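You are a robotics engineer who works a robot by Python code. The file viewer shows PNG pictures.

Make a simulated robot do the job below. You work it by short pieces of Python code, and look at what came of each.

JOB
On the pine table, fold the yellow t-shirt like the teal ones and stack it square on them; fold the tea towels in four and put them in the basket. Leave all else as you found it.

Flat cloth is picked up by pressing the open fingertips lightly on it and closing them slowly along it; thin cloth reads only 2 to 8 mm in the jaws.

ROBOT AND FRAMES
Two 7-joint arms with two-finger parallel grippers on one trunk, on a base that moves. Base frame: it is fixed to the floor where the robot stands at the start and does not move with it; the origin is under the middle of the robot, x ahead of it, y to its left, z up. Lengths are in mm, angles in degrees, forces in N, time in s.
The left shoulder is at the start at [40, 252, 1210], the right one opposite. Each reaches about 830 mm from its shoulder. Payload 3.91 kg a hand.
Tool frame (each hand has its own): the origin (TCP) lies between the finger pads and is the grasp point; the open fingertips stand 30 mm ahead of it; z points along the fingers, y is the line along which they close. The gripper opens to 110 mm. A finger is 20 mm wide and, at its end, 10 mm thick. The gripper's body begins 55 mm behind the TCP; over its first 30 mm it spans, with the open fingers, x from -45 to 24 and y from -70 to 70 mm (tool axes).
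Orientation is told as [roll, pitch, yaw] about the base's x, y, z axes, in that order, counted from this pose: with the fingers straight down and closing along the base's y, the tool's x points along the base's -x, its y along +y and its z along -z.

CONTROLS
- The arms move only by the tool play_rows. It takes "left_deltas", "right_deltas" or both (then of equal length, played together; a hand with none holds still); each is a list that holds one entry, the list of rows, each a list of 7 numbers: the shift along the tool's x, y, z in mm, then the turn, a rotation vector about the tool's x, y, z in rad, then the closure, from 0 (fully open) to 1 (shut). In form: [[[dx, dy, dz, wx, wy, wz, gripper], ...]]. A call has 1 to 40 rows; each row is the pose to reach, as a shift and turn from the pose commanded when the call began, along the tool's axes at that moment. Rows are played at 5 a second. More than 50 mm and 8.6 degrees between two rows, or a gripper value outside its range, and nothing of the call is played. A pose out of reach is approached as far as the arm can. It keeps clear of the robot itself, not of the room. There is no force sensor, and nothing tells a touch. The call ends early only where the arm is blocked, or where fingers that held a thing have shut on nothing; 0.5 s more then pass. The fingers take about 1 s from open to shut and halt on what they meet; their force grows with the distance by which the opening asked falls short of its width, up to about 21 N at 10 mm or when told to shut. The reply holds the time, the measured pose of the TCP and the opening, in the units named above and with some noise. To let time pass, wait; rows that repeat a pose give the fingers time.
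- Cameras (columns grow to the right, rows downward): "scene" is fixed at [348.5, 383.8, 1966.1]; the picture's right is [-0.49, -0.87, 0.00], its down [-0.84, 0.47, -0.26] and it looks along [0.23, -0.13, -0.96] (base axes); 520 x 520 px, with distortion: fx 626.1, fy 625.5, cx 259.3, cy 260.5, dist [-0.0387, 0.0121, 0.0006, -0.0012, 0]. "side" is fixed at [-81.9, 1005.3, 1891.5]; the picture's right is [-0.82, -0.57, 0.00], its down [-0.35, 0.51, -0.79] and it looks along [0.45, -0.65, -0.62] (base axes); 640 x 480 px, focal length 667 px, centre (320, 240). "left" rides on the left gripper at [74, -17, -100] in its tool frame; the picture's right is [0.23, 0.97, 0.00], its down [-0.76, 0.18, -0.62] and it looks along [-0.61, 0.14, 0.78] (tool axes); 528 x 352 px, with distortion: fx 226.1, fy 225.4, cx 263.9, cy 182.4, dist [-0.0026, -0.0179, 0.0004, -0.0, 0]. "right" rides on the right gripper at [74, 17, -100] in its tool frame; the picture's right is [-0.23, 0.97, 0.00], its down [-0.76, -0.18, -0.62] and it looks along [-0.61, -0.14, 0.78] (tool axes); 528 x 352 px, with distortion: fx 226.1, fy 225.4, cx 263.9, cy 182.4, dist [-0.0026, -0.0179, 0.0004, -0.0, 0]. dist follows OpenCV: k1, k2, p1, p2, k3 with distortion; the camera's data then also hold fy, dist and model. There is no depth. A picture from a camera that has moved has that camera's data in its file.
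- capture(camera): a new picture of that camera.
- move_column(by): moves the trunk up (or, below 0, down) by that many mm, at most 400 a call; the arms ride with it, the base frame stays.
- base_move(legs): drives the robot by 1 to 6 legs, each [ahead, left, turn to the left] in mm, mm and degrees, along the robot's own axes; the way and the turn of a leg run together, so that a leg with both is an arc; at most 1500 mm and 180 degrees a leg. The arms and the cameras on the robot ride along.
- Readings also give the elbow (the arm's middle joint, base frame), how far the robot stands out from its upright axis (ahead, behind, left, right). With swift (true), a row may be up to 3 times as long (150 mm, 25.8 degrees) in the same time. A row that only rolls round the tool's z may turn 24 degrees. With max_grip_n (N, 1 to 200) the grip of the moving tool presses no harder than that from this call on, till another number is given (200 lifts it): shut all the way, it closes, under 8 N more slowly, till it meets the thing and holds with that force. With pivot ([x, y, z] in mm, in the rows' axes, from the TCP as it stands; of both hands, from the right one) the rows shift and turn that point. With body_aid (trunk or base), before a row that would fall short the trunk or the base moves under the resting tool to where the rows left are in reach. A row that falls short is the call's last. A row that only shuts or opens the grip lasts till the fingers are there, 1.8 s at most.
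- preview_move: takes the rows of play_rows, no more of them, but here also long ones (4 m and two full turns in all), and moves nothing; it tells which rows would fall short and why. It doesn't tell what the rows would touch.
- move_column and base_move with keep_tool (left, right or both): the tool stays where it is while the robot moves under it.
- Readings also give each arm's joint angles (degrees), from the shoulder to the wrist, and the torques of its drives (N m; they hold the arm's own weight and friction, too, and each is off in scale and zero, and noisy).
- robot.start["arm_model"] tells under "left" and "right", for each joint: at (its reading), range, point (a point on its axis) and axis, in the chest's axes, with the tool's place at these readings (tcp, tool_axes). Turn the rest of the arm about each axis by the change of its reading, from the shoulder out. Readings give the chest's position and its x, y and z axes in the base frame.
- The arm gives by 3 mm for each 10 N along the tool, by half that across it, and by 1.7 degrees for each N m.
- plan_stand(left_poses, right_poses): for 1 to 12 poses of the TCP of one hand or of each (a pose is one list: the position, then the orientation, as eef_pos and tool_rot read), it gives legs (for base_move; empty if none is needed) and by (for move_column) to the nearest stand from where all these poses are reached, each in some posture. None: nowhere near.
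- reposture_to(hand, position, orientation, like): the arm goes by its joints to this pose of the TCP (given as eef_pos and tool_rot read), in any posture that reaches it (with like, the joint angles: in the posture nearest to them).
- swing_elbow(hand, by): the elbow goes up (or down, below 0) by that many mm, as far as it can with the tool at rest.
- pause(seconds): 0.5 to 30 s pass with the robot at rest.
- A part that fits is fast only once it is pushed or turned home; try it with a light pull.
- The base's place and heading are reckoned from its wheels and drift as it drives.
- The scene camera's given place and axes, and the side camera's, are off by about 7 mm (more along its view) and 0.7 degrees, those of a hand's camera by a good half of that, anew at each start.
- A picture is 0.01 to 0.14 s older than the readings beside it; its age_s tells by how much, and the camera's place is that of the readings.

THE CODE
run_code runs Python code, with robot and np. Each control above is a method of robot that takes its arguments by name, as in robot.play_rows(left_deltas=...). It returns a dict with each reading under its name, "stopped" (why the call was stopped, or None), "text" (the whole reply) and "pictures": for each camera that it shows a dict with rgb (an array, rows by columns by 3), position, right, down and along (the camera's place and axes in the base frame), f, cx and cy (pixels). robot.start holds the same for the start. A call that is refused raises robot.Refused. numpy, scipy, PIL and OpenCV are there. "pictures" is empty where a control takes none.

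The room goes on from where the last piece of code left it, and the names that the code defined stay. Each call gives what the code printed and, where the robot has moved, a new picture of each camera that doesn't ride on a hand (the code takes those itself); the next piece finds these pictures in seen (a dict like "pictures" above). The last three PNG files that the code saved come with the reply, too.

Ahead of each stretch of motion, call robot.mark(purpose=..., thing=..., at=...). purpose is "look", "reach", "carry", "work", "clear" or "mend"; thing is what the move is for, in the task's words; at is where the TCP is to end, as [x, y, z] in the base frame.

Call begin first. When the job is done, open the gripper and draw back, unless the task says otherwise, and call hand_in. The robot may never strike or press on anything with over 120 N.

Request:
begin()

```text
The code runs in /workdir/runs/start0.
time_s: 0.0
left_eef_pos: [332.6, 282.0, 1311.4]
left_tool_rot: [0.0, -0.1, 0.3]
left_finger_gap: 110.2
left_joint angles: [2.7, 129.8, 51.5, 110.6, -42.8, 99.7, -131.1]
left_joint torques: [8.28, 7.19, 4.55, -4.67, -0.01, 0.04, 0.1]
left_elbow: [119.1, 493.0, 1427.0]
right_eef_pos: [302.0, 5.9, 1367.3]
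right_tool_rot: [0.0, -0.2, -0.5]
right_finger_gap: 110.2
right_joint angles: [152.6, 10.1, -78.9, 87.0, 134.8, -107.0, 89.0]
right_joint torques: [10.59, 3.84, 6.81, -3.71, 0.04, -0.17, -0.28]
right_elbow: [273.1, -281.0, 1446.9]
trunk travel left (down, up): [-465.0, 49.0]
robot x, y, heading: [1.3, -3.1, 0.1]
stands out: [380.0, 280.0, 570.0, 350.0]
chest position: [20.6, 0.2, 1215.9]
chest axes: [[0.9506, 0.0, -0.3104], [0.0, 1.0, 0.0], [0.3104, 0.0, 0.9506]]
at 0 s; pictures: scene, side
```

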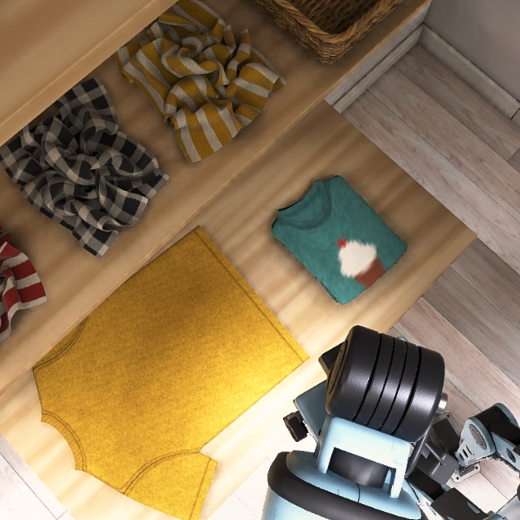

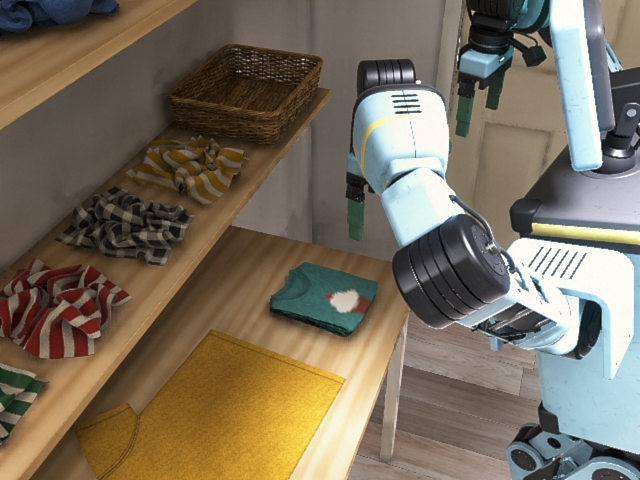

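```python
from PIL import Image
import cv2, json
print(robot.start.keys())
for k,v in robot.start.items():
    if k not in ('pictures',): print(k, v)
for k,p in robot.start['pictures'].items():
    print(k,{a:b for a,b in p.items() if a!='rgb'})
def save(p,name,s=2):
    im=Image.fromarray(p['rgb']); im=im.resize((int(im.width*s),int(im.height*s)),Image.LANCZOS); im.save(name)
L=robot.capture(camera='left'); R=robot.capture(camera='right')
print(L['text']); 
save(L['pictures']['left'],'l.png'); save(R['pictures']['right'],'r.png')
save(robot.start['pictures']['side'],'side.png')
```

```text
dict_keys(['stopped', 'text', 'time_s', 'left_eef_pos', 'left_tool_rot', 'left_finger_gap', 'left_joint angles', 'left_joint torques', 'left_elbow', 'right_eef_pos', 'right_tool_rot', 'right_finger_gap', 'right_joint angles', 'right_joint torques', 'right_elbow', 'trunk travel left (down, up)', 'robot x, y, heading', 'stands out', 'chest position', 'chest axes', 'pictures', 'arm_model'])
stopped None
text time_s: 0.0
left_eef_pos: [332.6, 282.0, 1311.4]
left_tool_rot: [0.0, -0.1, 0.3]
left_finger_gap: 110.2
left_joint angles: [2.7, 129.8, 51.5, 110.6, -42.8, 99.7, -131.1]
left_joint torques: [8.28, 7.19, 4.55, -4.67, -0.01, 0.04, 0.1]
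left_elbow: [119.1, 493.0, 1427.0]
right_eef_pos: [302.0, 5.9, 1367.3]
right_tool_rot: [0.0, -0.2, -0.5]
right_finger_gap: 110.2
right_joint angles: [152.6, 10.1, -78.9, 87.0, 134.8, -107.0, 89.0]
right_joint torques: [10.59, 3.84, 6.81, -3.71, 0.04, -0.17, -0.28]
right_elbow: [273.1, -281.0, 1446.9]
trunk travel left (down, up): [-465.0, 49.0]
robot x, y, heading: [1.3, -3.1, 0.1]
stands out: [380.0, 280.0, 570.0, 350.0]
chest position: [20.6, 0.2, 1215.9]
chest axes: [[0.9506, 0.0, -0.3104], [0.0, 1.0, 0.0], [0.3104, 0.0, 0.9506]]
time_s 0.0
left_eef_pos [332.6, 282.0, 1311.4]
left_tool_rot [0.0, -0.1, 0.3]
left_finger_gap 110.2
left_joint angles [2.7, 129.8, 51.5, 110.6, -42.8, 99.7, -131.1]
left_joint torques [8.28, 7.19, 4.55, -4.67, -0.01, 0.04, 0.1]
left_elbow [119.1, 493.0, 1427.0]
right_eef_pos [302.0, 5.9, 1367.3]
right_tool_rot [0.0, -0.2, -0.5]
right_finger_gap 110.2
right_joint angles [152.6, 10.1, -78.9, 87.0, 134.8, -107.0, 89.0]
right_joint torques [10.59, 3.84, 6.81, -3.71, 0.04, -0.17, -0.28]
right_elbow [273.1, -281.0, 1446.9]
trunk travel left (down, up) [-465.0, 49.0]
robot x, y, heading [1.3, -3.1, 0.1]
stands out [380.0, 280.0, 570.0, 350.0]
chest position [20.6, 0.2, 1215.9]
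chest axes [[0.9506, 0.0, -0.3104], [0.0, 1.0, 0.0], [0.3104, 0.0, 0.9506]]
arm_model {'left': {'at': [2.68, 129.79, 51.48, 110.61, -42.85, 99.72, -131.07], 'range': [[-66.0, 170.0], [-23.0, 147.0], [-147.0, 147.0], [2.0, 144.0], [-164.0, 164.0], [-115.0, 115.0], [-172.0, 172.0]], 'point': [[20.0, 182.0, 0.0], [20.0, 252.0, 0.0], [17.0, 328.7, 63.8], [27.9, 492.7, 231.6], [89.0, 436.3, 292.0], [207.3, 281.9, 368.2], [224.5, 281.9, 315.9]], 'axis': [[0.0, -1.0, 0.0], [0.9989, 0.0, 0.0468], [0.0299, -0.7684, -0.6393], [0.804, 0.3985, -0.4414], [-0.5664, 0.7392, -0.3643], [0.7126, 0.6614, 0.234], [-0.3124, 0.0005, 0.9499]], 'slides': [False, False, False, False, False, False, False], 'tcp': [266.7, 281.8, 187.7], 'tool_axes': [[-0.9499, -0.0059, -0.3124], [-0.0055, 1.0, -0.0023], [0.3124, -0.0005, -0.9499]]}, 'right': {'at': [152.58, 10.05, -78.92, 87.02, 134.79, -106.98, 88.99], 'range': [[-66.0, 170.0], [-23.0, 147.0], [-147.0, 147.0], [2.0, 144.0], [-164.0, 164.0], [-115.0, 115.0], [-172.0, 172.0]], 'point': [[20.0, -182.0, 0.0], [20.0, -252.0, 0.0], [65.3, -269.4, 87.3], [168.2, -281.1, 298.1], [175.2, -193.9, 352.0], [161.1, 5.8, 411.7], [178.3, 5.9, 359.4]], 'axis': [[0.0, -1.0, 0.0], [0.8876, 0.0, -0.4606], [0.4535, -0.1745, 0.874], [-0.8865, -0.1892, 0.4222], [-0.0679, 0.9559, 0.2857], [0.9494, -0.0262, 0.3131], [0.3132, 0.0006, -0.9497]], 'slides': [False, False, False, False, False, False, False], 'tcp': [220.6, 5.9, 231.2], 'tool_axes': [[-0.9496, 0.0084, -0.3132], [0.0078, 1.0, 0.0032], [0.3132, 0.0006, -0.9497]]}}
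scene {'position': array([ 348.5,  383.8, 1966.1]), 'right': array([-0.4913, -0.871 ,  0.    ]), 'down': array([-0.8402,  0.4739, -0.2635]), 'along': array([ 0.2295, -0.1295, -0.9647]), 'f': 626.1, 'cx': 259.3, 'cy': 260.5, 'fy': 625.5, 'dist': array([-0.0387,  0.0121,  0.0006, -0.0012,  0.    ]), 'model': 'radial', 'age_s': 0.032}
right {'position': array([ 228.2,   22.4, 1467.8]), 'right': array([2.344e-01, 9.721e-01, 5.000e-04]), 'down': array([ 0.7582, -0.1832,  0.6258]), 'along': array([ 0.6085, -0.1463, -0.78  ]), 'f': 226.1, 'cx': 263.9, 'cy': 182.4, 'fy': 225.4, 'dist': array([-0.0026, -0.0179,  0.0004, -0.    ,  0.    ]), 'model': 'radial', 'age_s': 0.028}
left {'position': array([ 260. ,  263.9, 1410.7]), 'right': array([-0.234 ,  0.9722, -0.0019]), 'down': array([0.7588, 0.1839, 0.6249]), 'along': array([ 0.6079,  0.1448, -0.7807]), 'f': 226.1, 'cx': 263.9, 'cy': 182.4, 'fy': 225.4, 'dist': array([-0.0026, -0.0179,  0.0004, -0.    ,  0.    ]), 'model': 'radial', 'age_s': 0.029}
side {'position': array([ -81.9, 1005.3, 1891.5]), 'right': array([-0.8198, -0.5727,  0.    ]), 'down': array([-0.3528,  0.505 , -0.7877]), 'along': array([ 0.4511, -0.6458, -0.616 ]), 'f': 667.3, 'cx': 320.0, 'cy': 240.0, 'age_s': 0.023}
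taken
at 0 s; pictures: l.png, r.png, side.png
```

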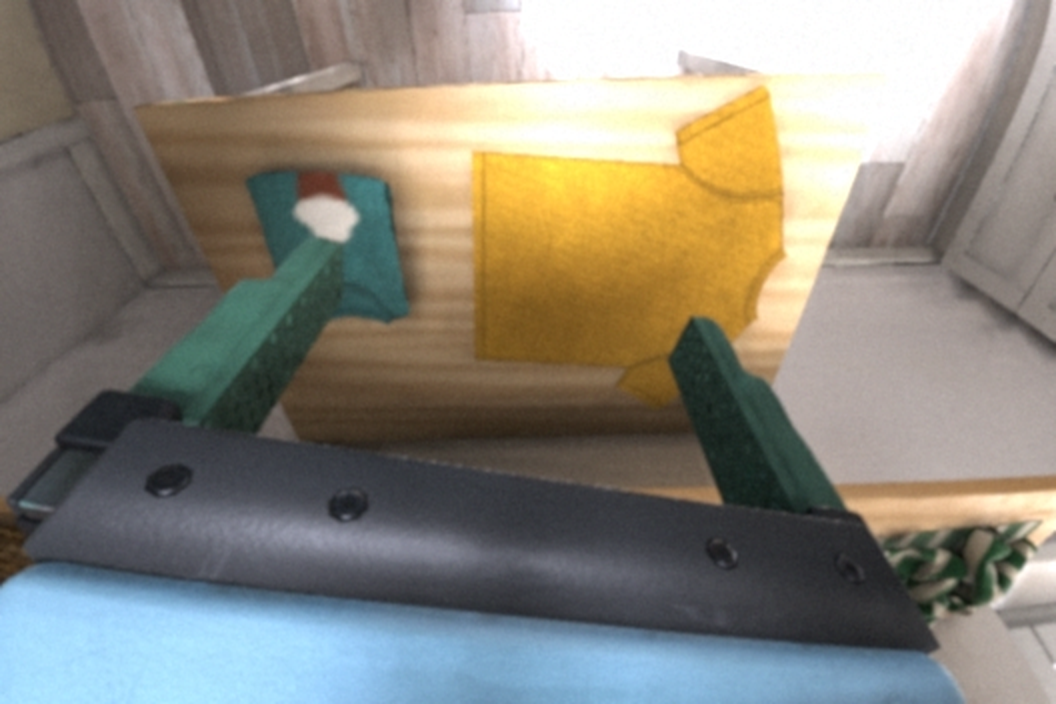

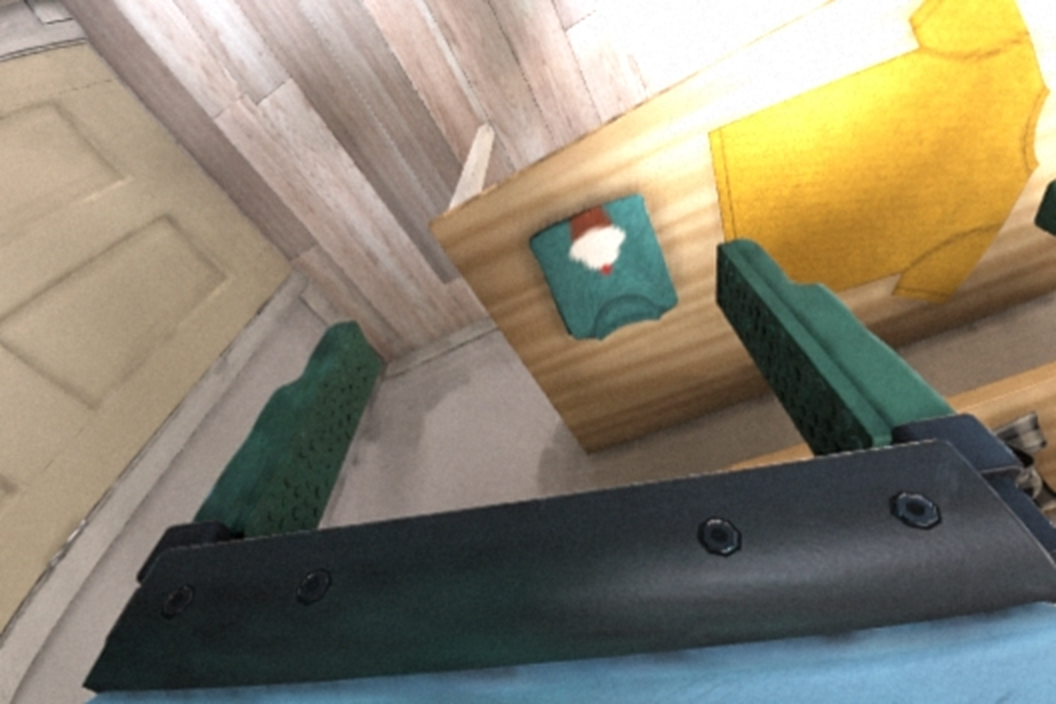

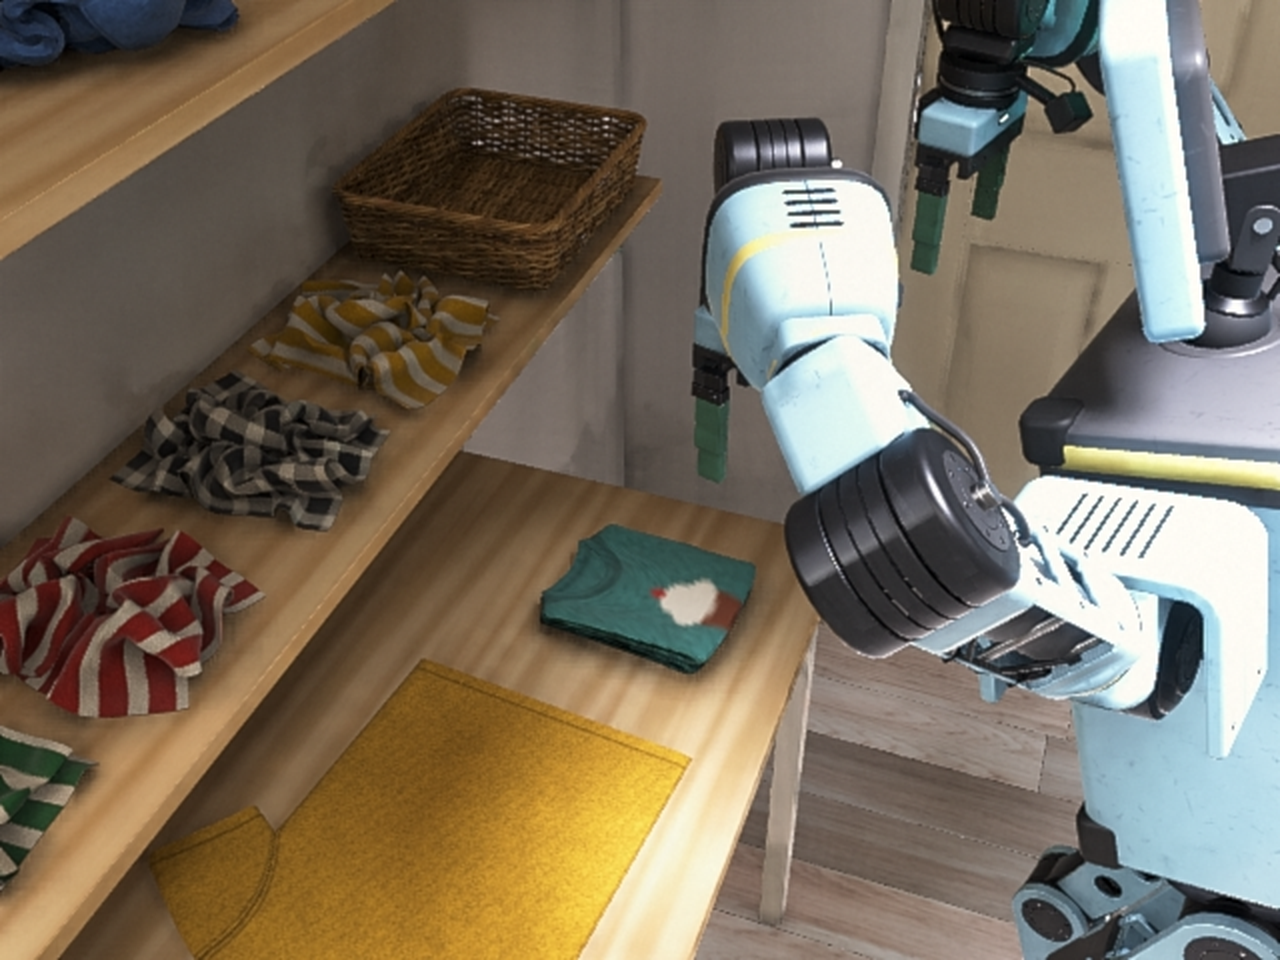

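```python
S0=robot.start['pictures']['scene']; D0=robot.start['pictures']['side']; L0=L['pictures']['left']; R0=R['pictures']['right']
def Kd(p):
    K=np.array([[p['f'],0,p['cx']],[0,p.get('fy',p['f']),p['cy']],[0,0,1.]])
    d=np.array(p.get('dist',np.zeros(5)),float)
    return K,d
def Rm(p): return np.array([p['right'],p['down'],p['along']],float)
def ray(p,uv):
    K,d=Kd(p)
    n=cv2.undistortPoints(np.array(uv,float).reshape(-1,1,2),K,d).reshape(2)
    v=Rm(p).T@np.array([n[0],n[1],1]); return np.array(p['position'],float),v/np.linalg.norm(v)
def onz(p,uv,z):
    o,v=ray(p,uv); return o+v*(z-o[2])/v[2]
def proj(p,X):
    X=np.array(X,float).reshape(-1,3); c=(X-p['position'])@Rm(p).T
    K,d=Kd(p); x=c[:,0]/c[:,2]; y=c[:,1]/c[:,2]; r2=x*x+y*y
    k=1+d[0]*r2+d[1]*r2**2+d[4]*r2**3
    xd=x*k+2*d[2]*x*y+d[3]*(r2+2*x*x); yd=y*k+d[2]*(r2+2*y*y)+2*d[3]*x*y
    out=np.stack([K[0,0]*xd+K[0,2],K[1,1]*yd+K[1,2]],1)
    out[(c[:,2]<=1)|(r2>3.2)]=-1e4
    return out
def tri(*obs):
    A=np.zeros((3,3));b=np.zeros(3);rs=[]
    for p,uv in obs:
        o,v=ray(p,uv);M=np.eye(3)-np.outer(v,v);A+=M;b+=M@o;rs.append((o,M))
    X=np.linalg.solve(A,b)
    return X.round(1),[round(float(np.linalg.norm(M@(X-o))),1) for o,M in rs]
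def ortho(p,z,xr,yr,s=1.0,name=None,grid=50,pts=None):
    # top view: up = +x, left = +y
    xs=np.arange(xr[1],xr[0],-1/s); ys=np.arange(yr[1],yr[0],-1/s)
    Y,X=np.meshgrid(ys,xs); P=np.stack([X.ravel(),Y.ravel(),np.full(X.size,z)],1)
    uv=proj(p,P).astype(np.float32).reshape(len(xs),len(ys),2)
    im=cv2.remap(p['rgb'],uv[...,0],uv[...,1],cv2.INTER_CUBIC)
    raw=im.copy()
    if grid:
        ov=im.copy()
        for x in range(int(np.ceil(xr[0]/grid))*grid,int(xr[1]),grid):
            r=int(round((xr[1]-x)*s)); cv2.line(ov,(0,r),(im.shape[1],r),(0,255,255),1)
        for y in range(int(np.ceil(yr[0]/grid))*grid,int(yr[1]),grid):
            c=int(round((yr[1]-y)*s)); cv2.line(ov,(c,0),(c,im.shape[0]),(0,255,255),1)
        im=cv2.addWeighted(ov,0.25,im,0.75,0)
        for x in range(int(np.ceil(xr[0]/grid))*grid,int(xr[1]),grid):
            r=int(round((xr[1]-x)*s)); cv2.putText(im,str(x),(2,r-2),0,0.4,(255,0,255),1)
        for y in range(int(np.ceil(yr[0]/grid))*grid,int(yr[1]),grid):
            c=int(round((yr[1]-y)*s)); cv2.putText(im,str(y),(c+2,12),0,0.4,(255,0,255),1)
    if pts is not None:
        for q in pts: cv2.circle(im,(int(round((yr[1]-q[1])*s)),int(round((xr[1]-q[0])*s))),4,(255,0,0),1)
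    if name: Image.fromarray(im).save(name)
    return raw
print('hem near',tri((S0,(308,358)),(D0,(345,380)),(L0,(236.5,76)),(R0,(354.5,66.5))))
print('hem far',tri((S0,(200,225)),(D0,(211,329.5)),(L0,(237.5,179))))
print('table corner near right',tri((S0,(477,235)),(L0,(67,52.5)),(R0,(215,111))))
print('table corner far right',tri((D0,(233,226)),(L0,(150,220)),(R0,(294,226))))
print('cherry',tri((S0,(342,243)),(D0,(329,297)),(R0,(303,135))))
print('yellow towel corner',tri((S0,(287,83)),(D0,(249,159))))
print('yellow towel corner2',tri((S0,(191,163)),(D0,(208,204))))
print('black towel corner',tri((S0,(101,257)),(D0,(164,265))))
print('black towel corner',tri((S0,(169,177)),(D0,(194,216))))
print('red towel corner',tri((S0,(47,300)),(D0,(131,298))))
print('basket corner bottom',tri((S0,(329,64)),(D0,(273,144))))
print('basket corner top',tri((S0,(331,44)),(D0,(279,113))))
print('shelf corner',tri((S0,(431,1)),(D0,(330,90))))
save(S0,'s.png',2.4)
```

```text
hem near (array([412.9, 230.2, 802.3]), [11.9, 14.0, 3.8, 4.1])
hem far (array([731.4, 286.7, 814.1]), [12.0, 11.1, 1.3])
table corner near right (array([ 459. , -187.9,  777.9]), [7.5, 6.5, 6.8])
table corner far right (array([924.2,  -6.2, 866.5]), [28.7, 25.0, 22.9])
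cherry (array([563.6,  67.8, 834.5]), [13.1, 13.3, 5.4])
yellow towel corner (array([ 741.5,  105.4, 1164.3]), [10.8, 10.8])
yellow towel corner2 (array([ 693.7,  284.5, 1172. ]), [12.0, 12.0])
black towel corner (array([ 638.8,  451.9, 1163.4]), [9.6, 9.6])
black towel corner (array([ 694.8,  320.5, 1164.6]), [10.5, 10.5])
red towel corner (array([ 622.2,  539.7, 1162.8]), [8.4, 8.4])
basket corner bottom (array([ 733. ,   38. , 1171.5]), [13.2, 13.2])
basket corner top (array([ 705.1,   57.3, 1263.3]), [19.4, 19.4])
shelf corner (array([ 697.5, -104. , 1252.3]), [25.8, 25.8])
at 0 s; pictures: s.png
```

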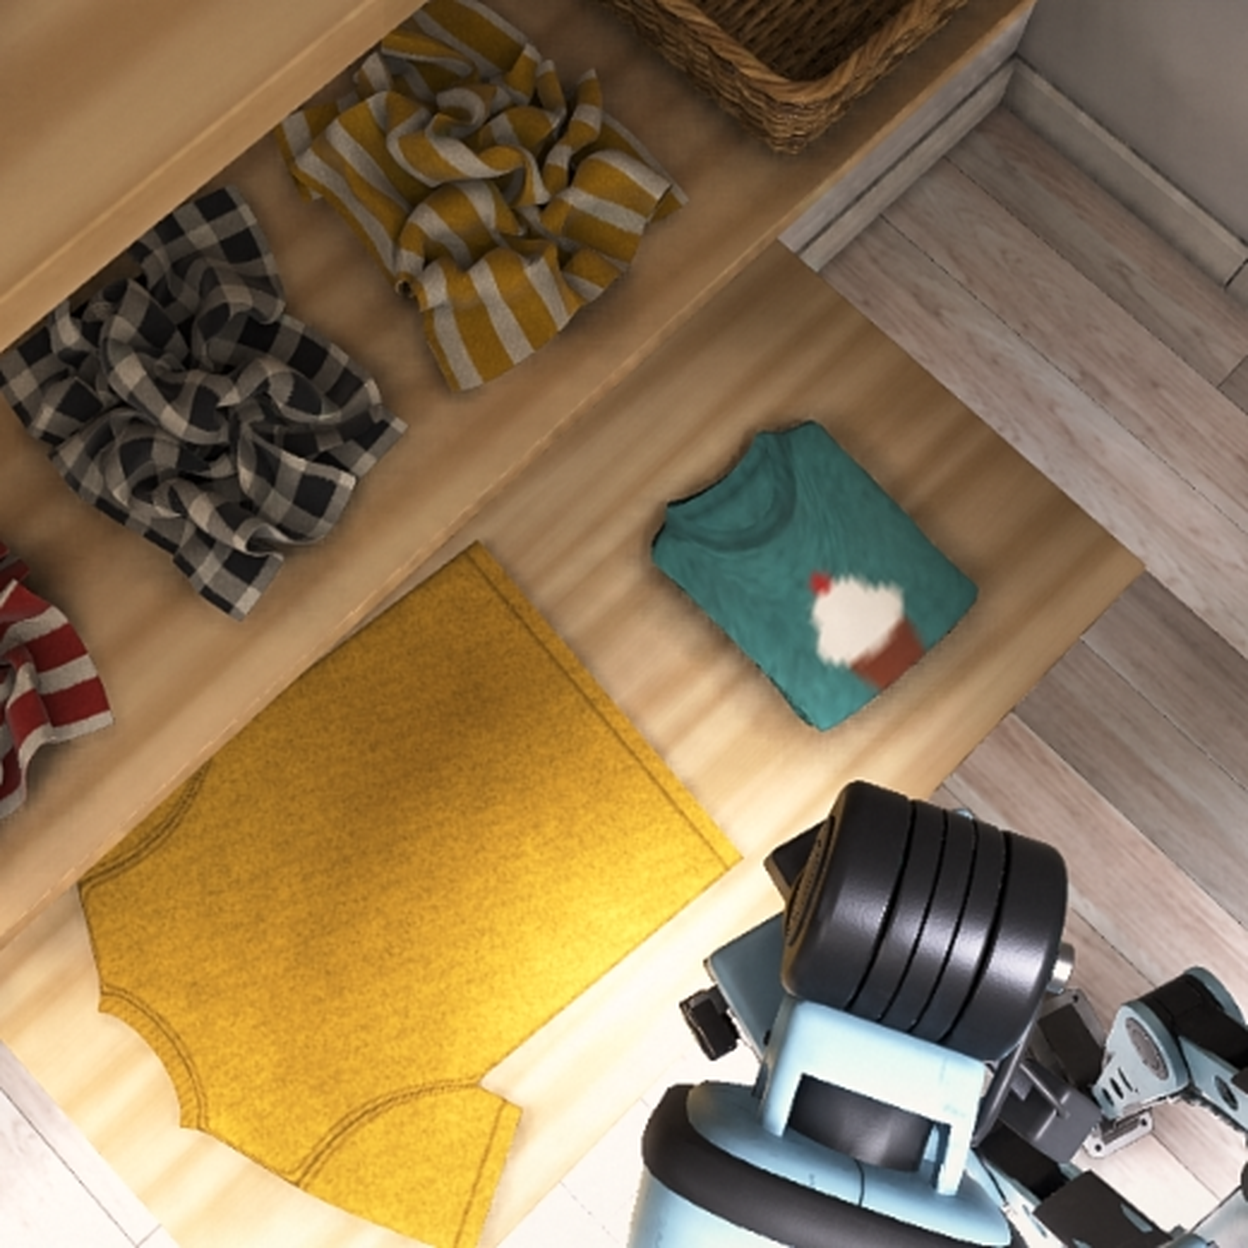

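```python
def crop(p,box,s=4,name=None,step=10):
    x0,y0,x1,y1=box
    a=p['rgb'] if isinstance(p,dict) else p
    im=cv2.resize(a[y0:y1,x0:x1],None,fx=s,fy=s,interpolation=cv2.INTER_CUBIC)
    for x in range((x0//step+1)*step,x1,step):
        c=int((x-x0+0.5)*s); cv2.line(im,(c,0),(c,6),(255,0,255),1)
        if x%(2*step)==0: cv2.putText(im,str(x),(c-10,18),0,0.35,(255,0,255),1)
    for y in range((y0//step+1)*step,y1,step):
        r=int((y-y0+0.5)*s); cv2.line(im,(0,r),(6,r),(255,0,255),1)
        if y%(2*step)==0: cv2.putText(im,str(y),(8,r+4),0,0.35,(255,0,255),1)
    if name: Image.fromarray(im).save(name)
    return im
ortho(L0,795,(200,1050),(-300,950),1.0,'a.png')
ortho(S0,795,(200,1050),(-300,950),1.0,'b.png')
ortho(D0,795,(200,1050),(-300,950),1.0,'c.png');
```

```text
at 0 s; pictures: a.png, b.png, c.png
```

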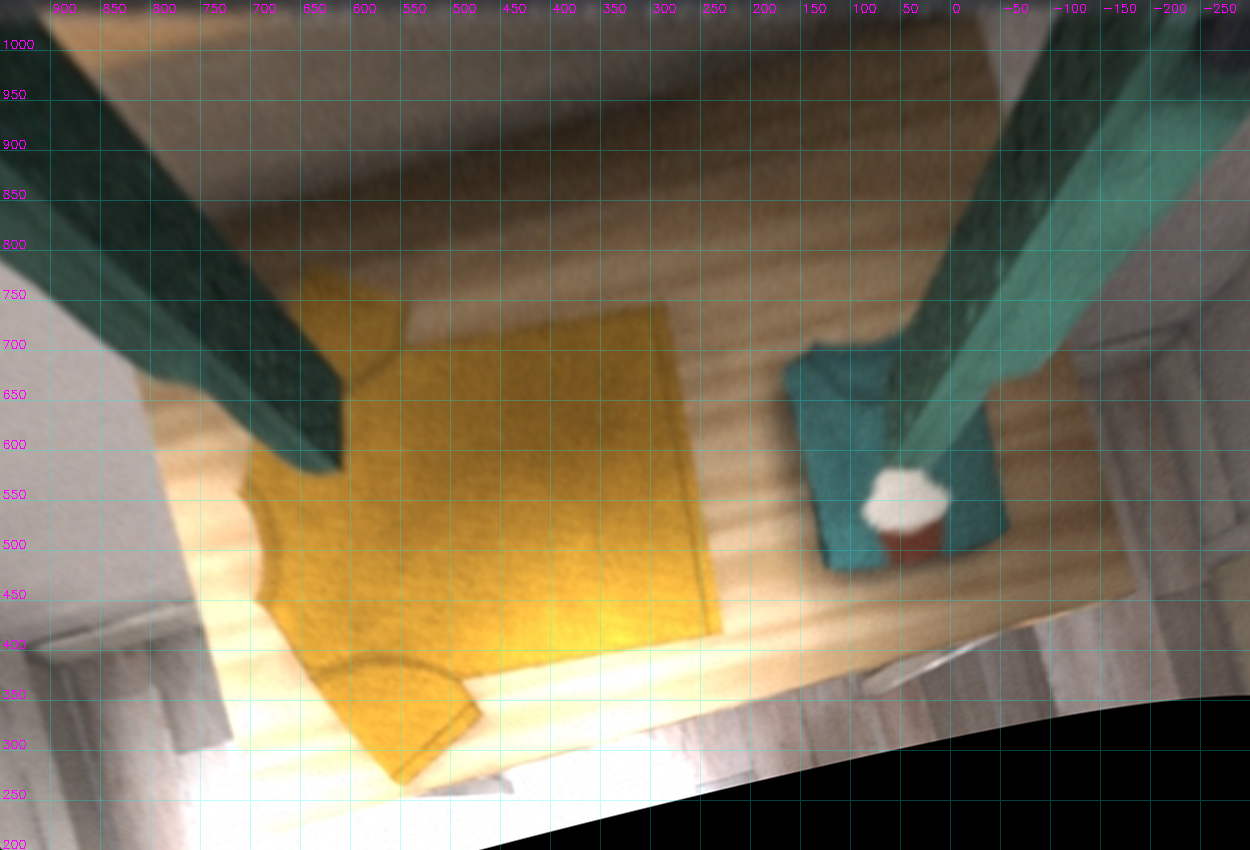

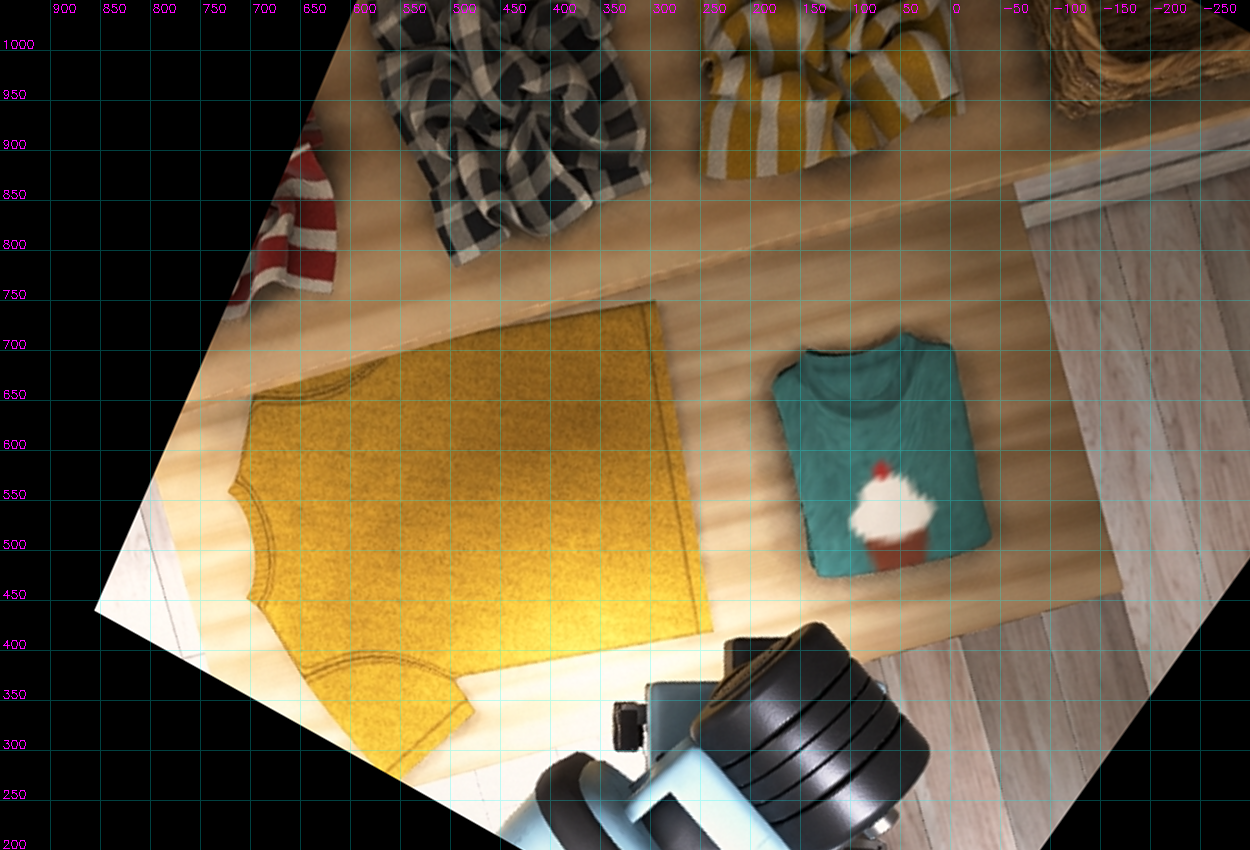

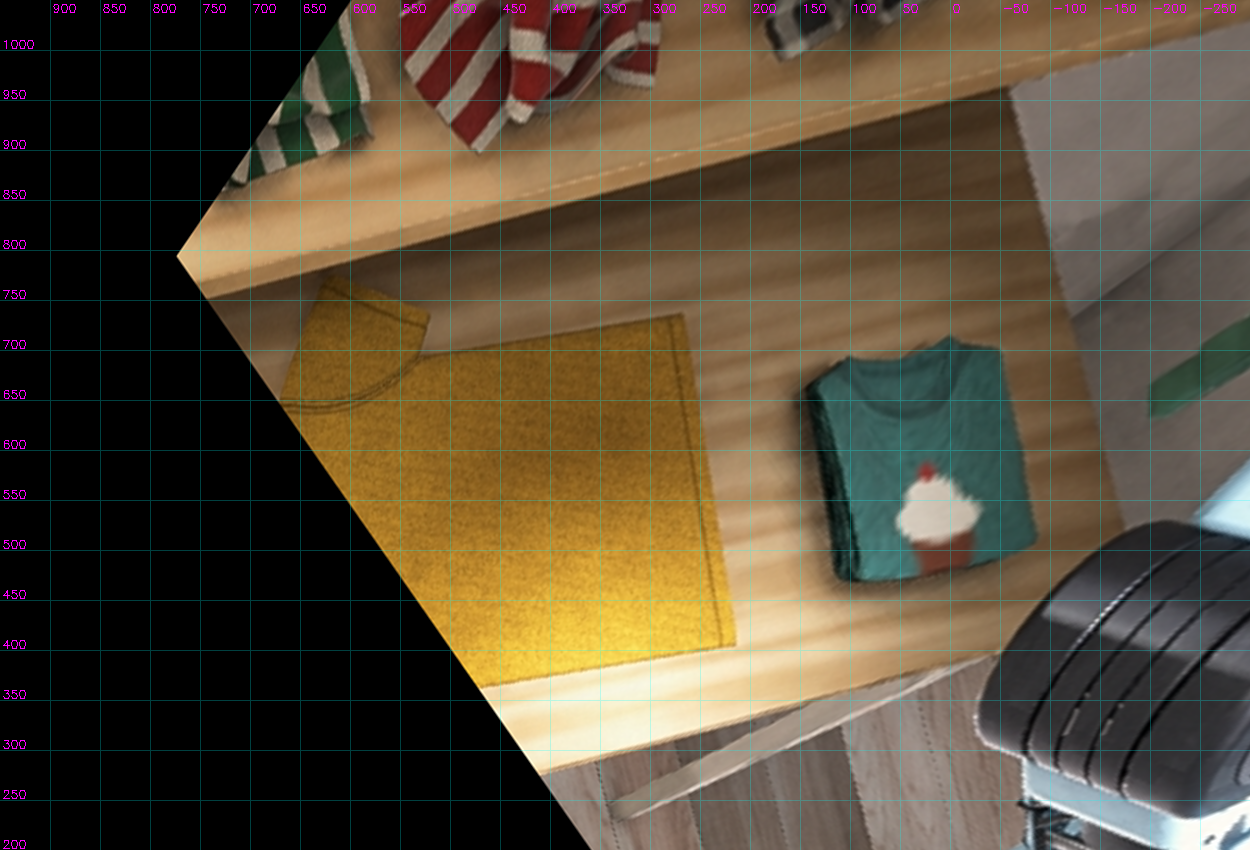

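```python
crop(L0,(50,20,460,240),3,'a.png')
crop(R0,(200,0,528,240),4,'b.png')
crop(D0,(60,210,420,480),3,'c.png');
```

```text
at 0 s; pictures: a.png, b.png, c.png
```

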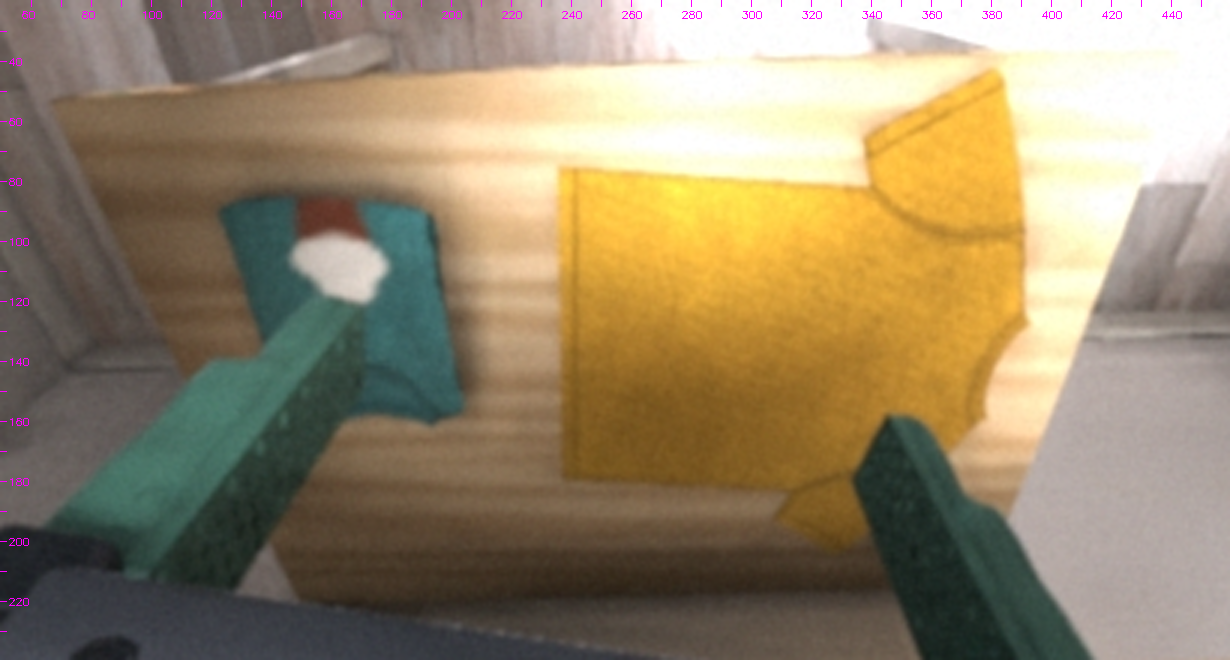

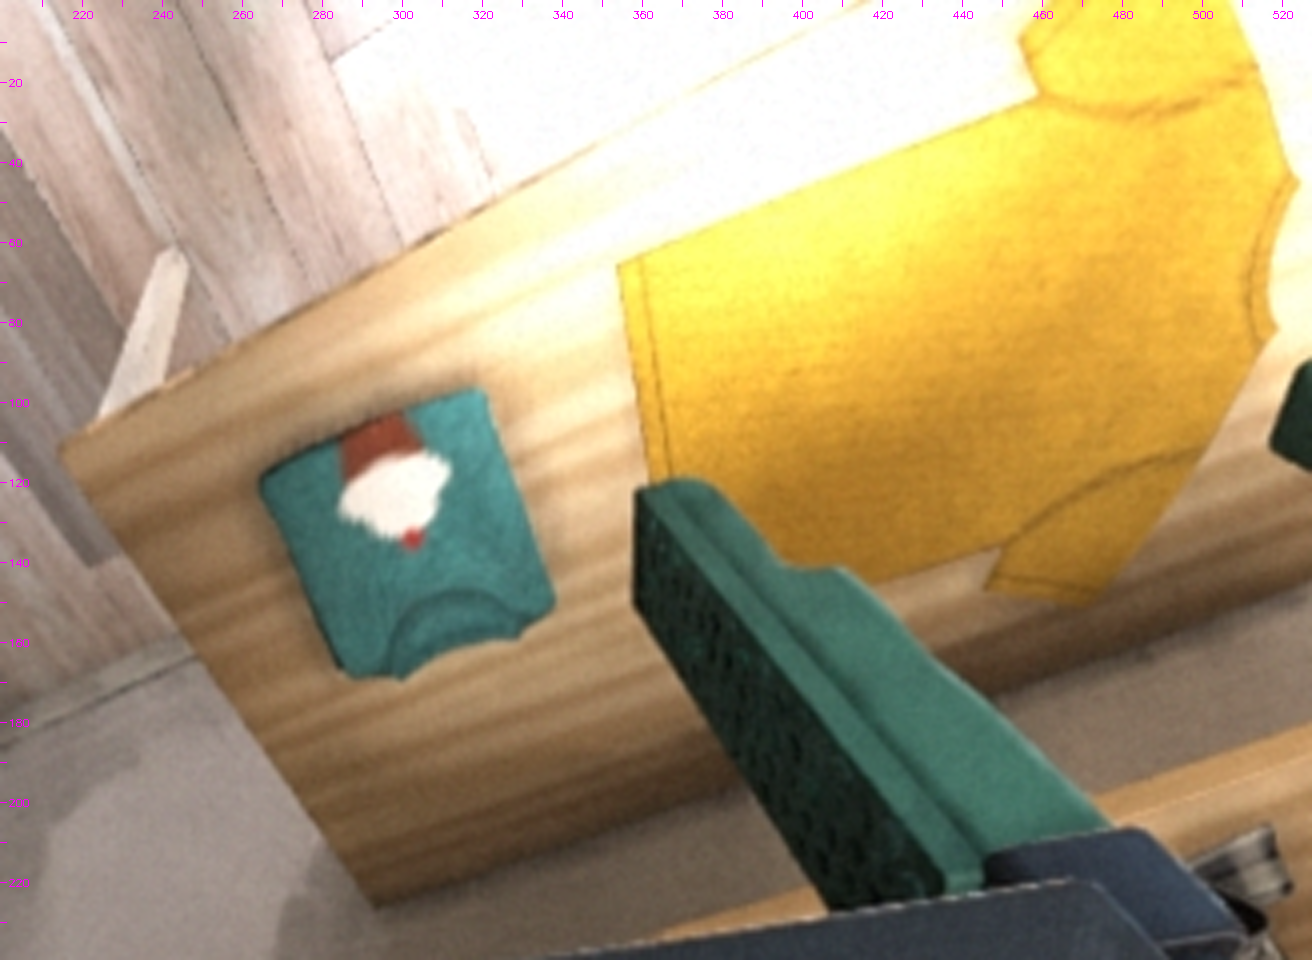

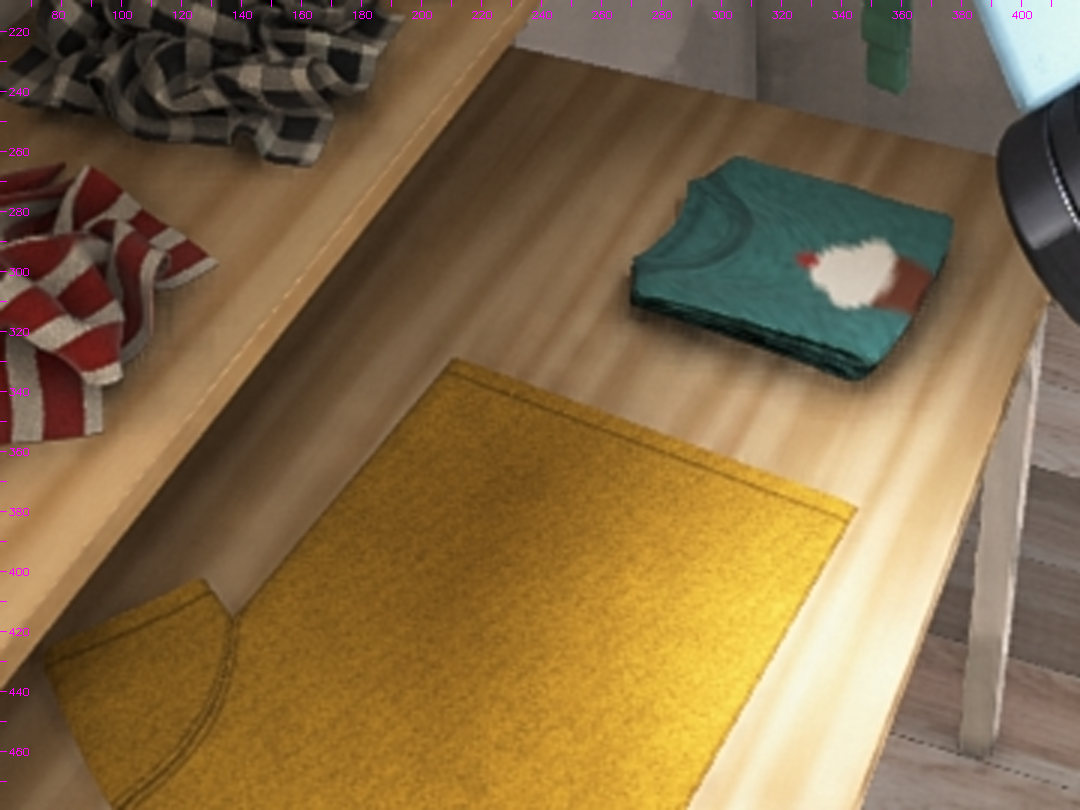

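```python
def bright(a,g=0.6):
    return (255*(a/255.)**g).astype(np.uint8)
crop(bright(D0['rgb']),(255,250,395,350),8,'a.png')
crop(bright(S0['rgb']),(255,160,425,320),6,'b.png')
crop(bright(D0['rgb']),(0,0,350,300),3,'c.png');
```

```text
at 0 s; pictures: a.png, b.png, c.png
```

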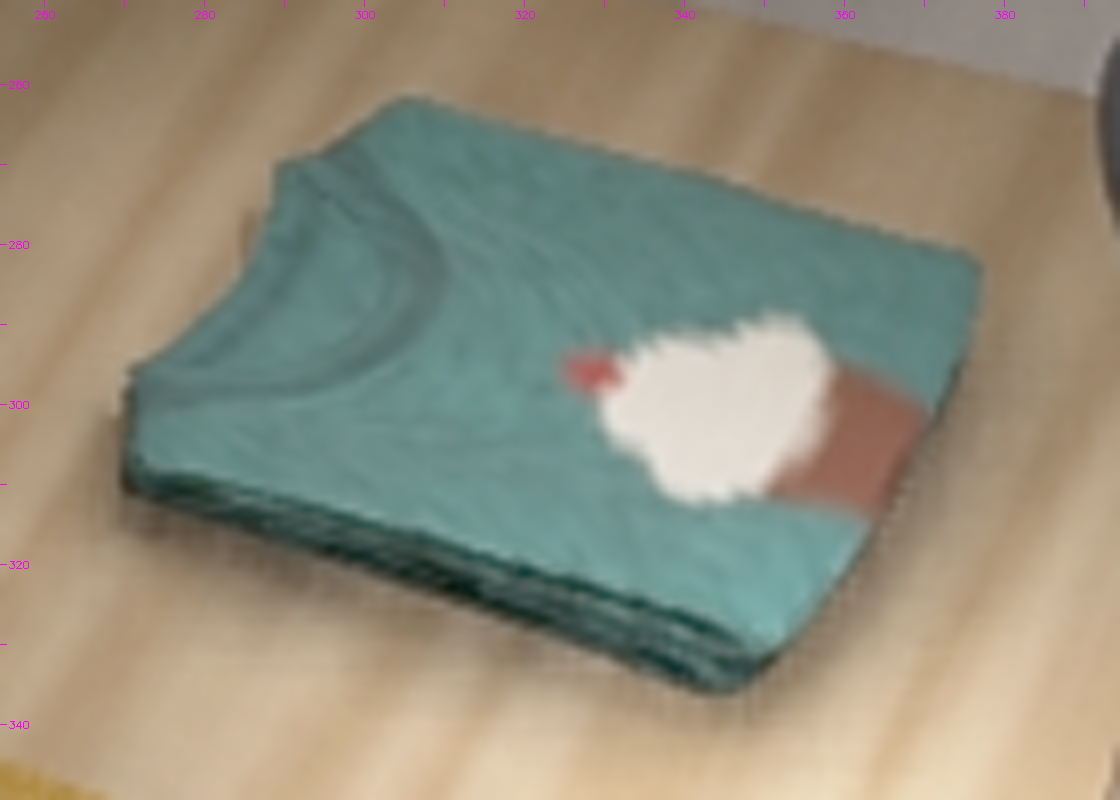

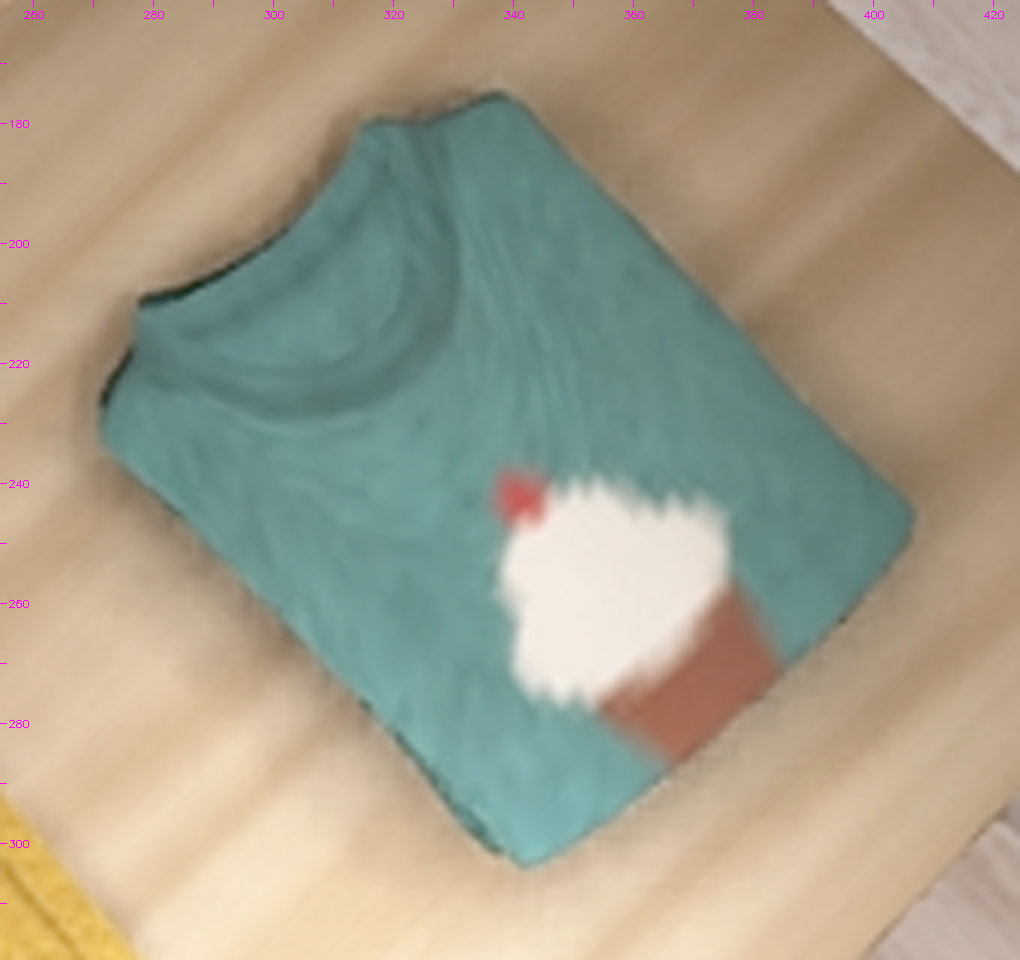

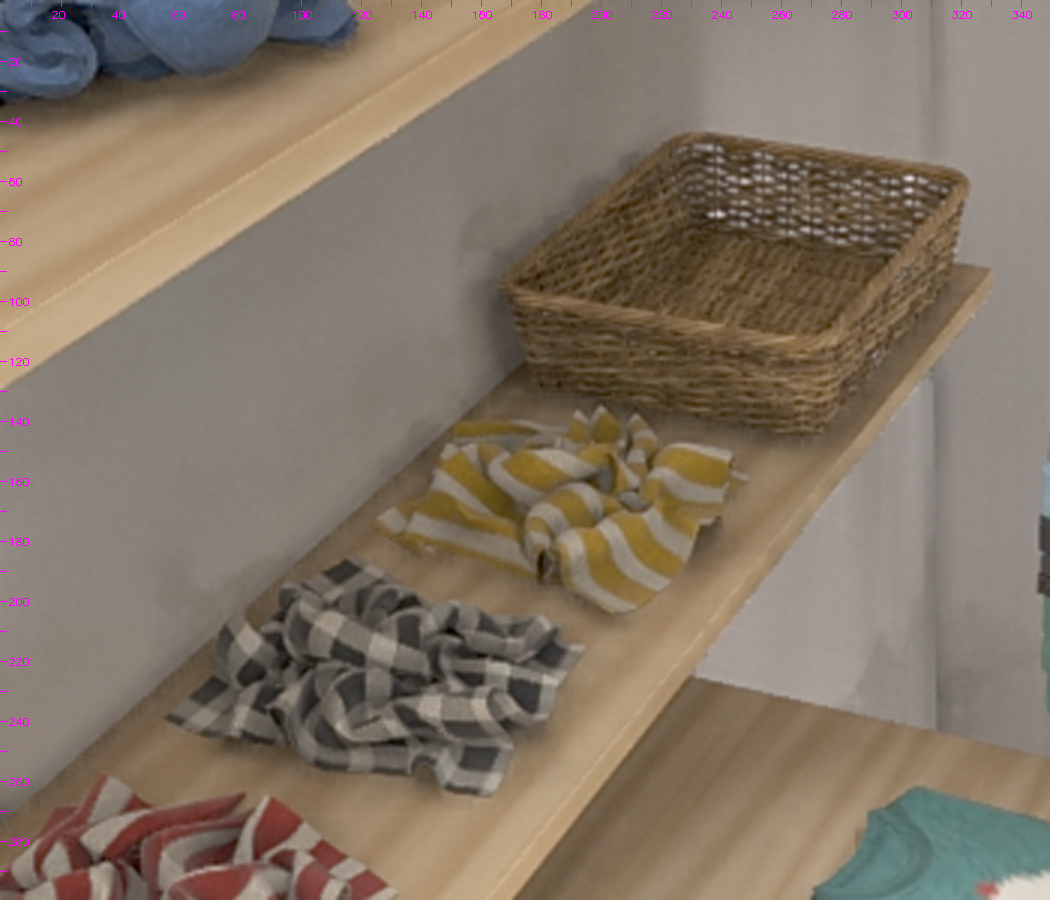

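```python
from scipy.optimize import least_squares
from scipy.spatial.transform import Rotation as Rot
obs={
'hemN':dict(L=(235.8,75.2),R=(353.75,66),D=(345.5,378.8),S=(309.1,357.4)),
'hemF':dict(L=(237.2,178.8),D=(210.8,328.5),S=(198.7,224.5)),
'pitN':dict(L=(340.2,81.8),R=(459,23.75),S=(200.3,450.3)),
'slNl':dict(L=(337.5,65.2),R=(454,9),S=(217.4,460.8)),
'slNu':dict(L=(382.8,42.2)),
'neckN':dict(L=(392.2,127.2),R=(524.5,44.75),S=(75.8,469.1)),
'neckF':dict(L=(378.5,158.5),R=(519.25,81.5),S=(41.2,420.3)),
'pitF':dict(L=(313.8,182.8),R=(450.25,136.25),D=(138.2,415.8)),
'slFl':dict(L=(307.2,191.5),R=(445.5,146.75),D=(127.2,402.2)),
'slFu':dict(L=(330.5,203.5),R=(473.75,150.5),D=(73.8,426.8)),
'tNR':dict(L=(66.5,52.8),R=(214.3,113.2),S=(477,235.8)),
'tFR':dict(R=(293.75,226.5)),
'cherry':dict(R=(302.75,134.5),D=(328.5,295.9),S=(341.2,242.3)),
'b1':dict(D=(163.8,264.5),S=(100.3,257)),
'b2':dict(D=(194.5,215.5),S=(169.1,177.4)),
'r1':dict(D=(132.2,297.2),S=(46.6,300.3)),
'y1':dict(D=(249.5,158.8),S=(286.2,83.3)),
'y2':dict(D=(206.8,203.8),S=(192.4,162.4)),
}
plane=['hemN','hemF','pitN','slNl','slNu','neckN','neckF','pitF','slFl','slFu','tNR','tFR']
shelfp=['b1','b2','r1','y1','y2']
fixed=[('D',(356,238.7),(332.3,342,1281.4)),('D',(462,135.5),(302.6,65.9,1337.3)),('D',(491.5,108),(301.6,-54.1,1337.3))]
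cams0=dict(L=L0,R=R0,D=D0,S=S0)
def adj(p,d):
    q=dict(p); Rr=Rot.from_rotvec(np.radians(d[3:6])).as_matrix()
    q['position']=np.array(p['position'])+d[:3]
    for k in('right','down','along'): q[k]=Rr@np.array(p[k])
    return q
names=list(obs)
X0=[onz(cams0[list(obs[n])[0]],list(obs[n].values())[0],1165 if n in shelfp else 800) for n in names]
def res(v):
    c={k:adj(cams0[k],v[6*i:6*i+6]) for i,k in enumerate('LRDS')}
    r=[]
    for i,k in enumerate('LRDS'):
        sp,sa=(4,0.35) if k in 'LR' else (7,0.6)
        r+=list(v[6*i:6*i+3]/sp)+list(v[6*i+3:6*i+6]/sa)
    X=v[26:].reshape(-1,3)
    for n,x in zip(names,X):
        for k,uv in obs[n].items(): r+=list((proj(c[k],x)[0]-uv)/0.7)
        if n in plane: r.append((x[2]-v[24]+(2 if n[0]=='t' else 0))/1.0)
        if n in shelfp: r.append((x[2]-v[25])/4.0)
    for k,uv,x in fixed: r+=list((proj(c[k],x)[0]-uv)/3)
    return np.array(r)
sol=least_squares(res,np.r_[np.zeros(24),800,1165,np.ravel(X0)],loss='soft_l1')
v=sol.x; print(v[:24].reshape(4,6).round(2),v[24:26],np.abs(res(v)).max())
PT=dict(zip(names,v[26:].reshape(-1,3)))
for n in names: print(n,PT[n].round(1))
cov=np.linalg.inv(sol.jac.T@sol.jac); print(np.sqrt(np.diag(cov))[24:29])
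dD=v[12:18].copy(); dS=v[18:24].copy()
print(robot.start['pictures']['side']['rgb'].shape)
```

```text
[[-1.38 -0.43  0.01  0.02 -0.06 -0.23]
 [ 0.84  0.86 -2.17  0.07 -0.07  0.36]
 [ 3.62  2.79 -0.55  0.1  -0.04  0.51]
 [-0.6   0.23  0.45 -0.47  0.18 -0.25]] [ 801.29557194 1153.31946038] 2.210350866728074
hemN [413.8 228.3 801.2]
hemF [742.9 283.8 801.2]
pitN [368.4 485.  801.6]
slNl [334.8 465.5 801.4]
slNu [263.7 547.  801.3]
neckN [448.1 689.5 801.2]
neckF [554.5 708.  801.2]
pitF [697.8 543.4 800.8]
slFl [739.1 535.  801.4]
slFu [776.9 637.2 801.8]
tNR [ 453.6 -182.3  799.3]
tFR [1029.7  -25.6  799.3]
cherry [568.5  68.  831.7]
b1 [ 648.5  451.5 1152.6]
b2 [ 705.3  317.3 1153. ]
r1 [ 629.7  539.5 1153.2]
y1 [ 753.9   99.2 1152.4]
y2 [ 708.7  278.7 1155.7]
[6.44863517 4.7142381  3.66212203 3.49506586 6.43739947]
(480, 640, 3)
at 0 s; pictures: none, as the robot has not moved
```

```python
def cal(p,cam):
    return adj(p,{'scene':dS,'side':dD}[cam])
S0c=cal(S0,'scene'); D0c=cal(D0,'side'); L0c=adj(L0,v[0:6]); R0c=adj(R0,v[6:12])
# table front edge
e=[onz(L0c,(66.5,52.8),799),onz(L0c,(380,37.3),799),onz(D0c,(408.5,310),799),onz(D0c,(347,479),799),onz(S0c,(393,329),799)]
print(np.round(e,1))
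for a,b in((e[0],e[1]),(e[2],e[3]),(PT['tFR'],PT['tNR'])): print(np.degrees(np.arctan2(*(b-a)[1::-1])))
TH=15.5
# table frame T: x away from the robot, y left, origin at base origin (pure rotation)
RT=Rot.from_euler('z',TH,degrees=True).as_matrix()
def toT(X): return np.array(X,float)@RT
def toB(X): return np.array(X,float)@RT.T
def camT(p):
    q=dict(p)
    for k in('position','right','down','along'): q[k]=toT(p[k])
    return q
for n in names: print(n,toT(PT[n]).round(1))
ST,DT,LT,RTc=camT(S0c),camT(D0c),camT(L0c),camT(R0c)
ortho(LT,800,(300,1050),(-350,700),1.2,'a.png')
ortho(ST,1155,(550,1050),(-550,800),1.0,'b.png')
ortho(DT,1155,(550,1050),(-550,800),1.0,'c.png');
```

```text
[[ 454.  -182.6  799. ]
 [ 256.4  536.5  799. ]
 [ 408.6  -29.8  799. ]
 [ 282.1  420.   799. ]
 [ 380.6   63.5  799. ]]
105.36608492919498
105.70099753236359
-164.78034376771825
hemN [459.7 109.4 801.2]
hemF [791.7  74.9 801.2]
pitN [484.6 368.9 801.6]
slNl [447.  359.1 801.4]
slNu [400.2 456.6 801.3]
neckN [616.  544.7 801.2]
neckF [723.5 534.1 801.2]
pitF [817.6 337.2 800.8]
slFl [855.2 318.  801.4]
slFu [919.  406.4 801.8]
tNR [ 388.4 -296.9  799.3]
tFR [ 985.4 -299.8  799.3]
cherry [566.  -86.4 831.7]
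b1 [ 745.6  261.8 1152.6]
b2 [ 764.5  117.2 1153. ]
r1 [ 751.   351.6 1153.2]
y1 [ 753.  -105.9 1152.4]
y2 [ 757.4   79.1 1155.7]
at 0 s; pictures: a.png, b.png, c.png
```

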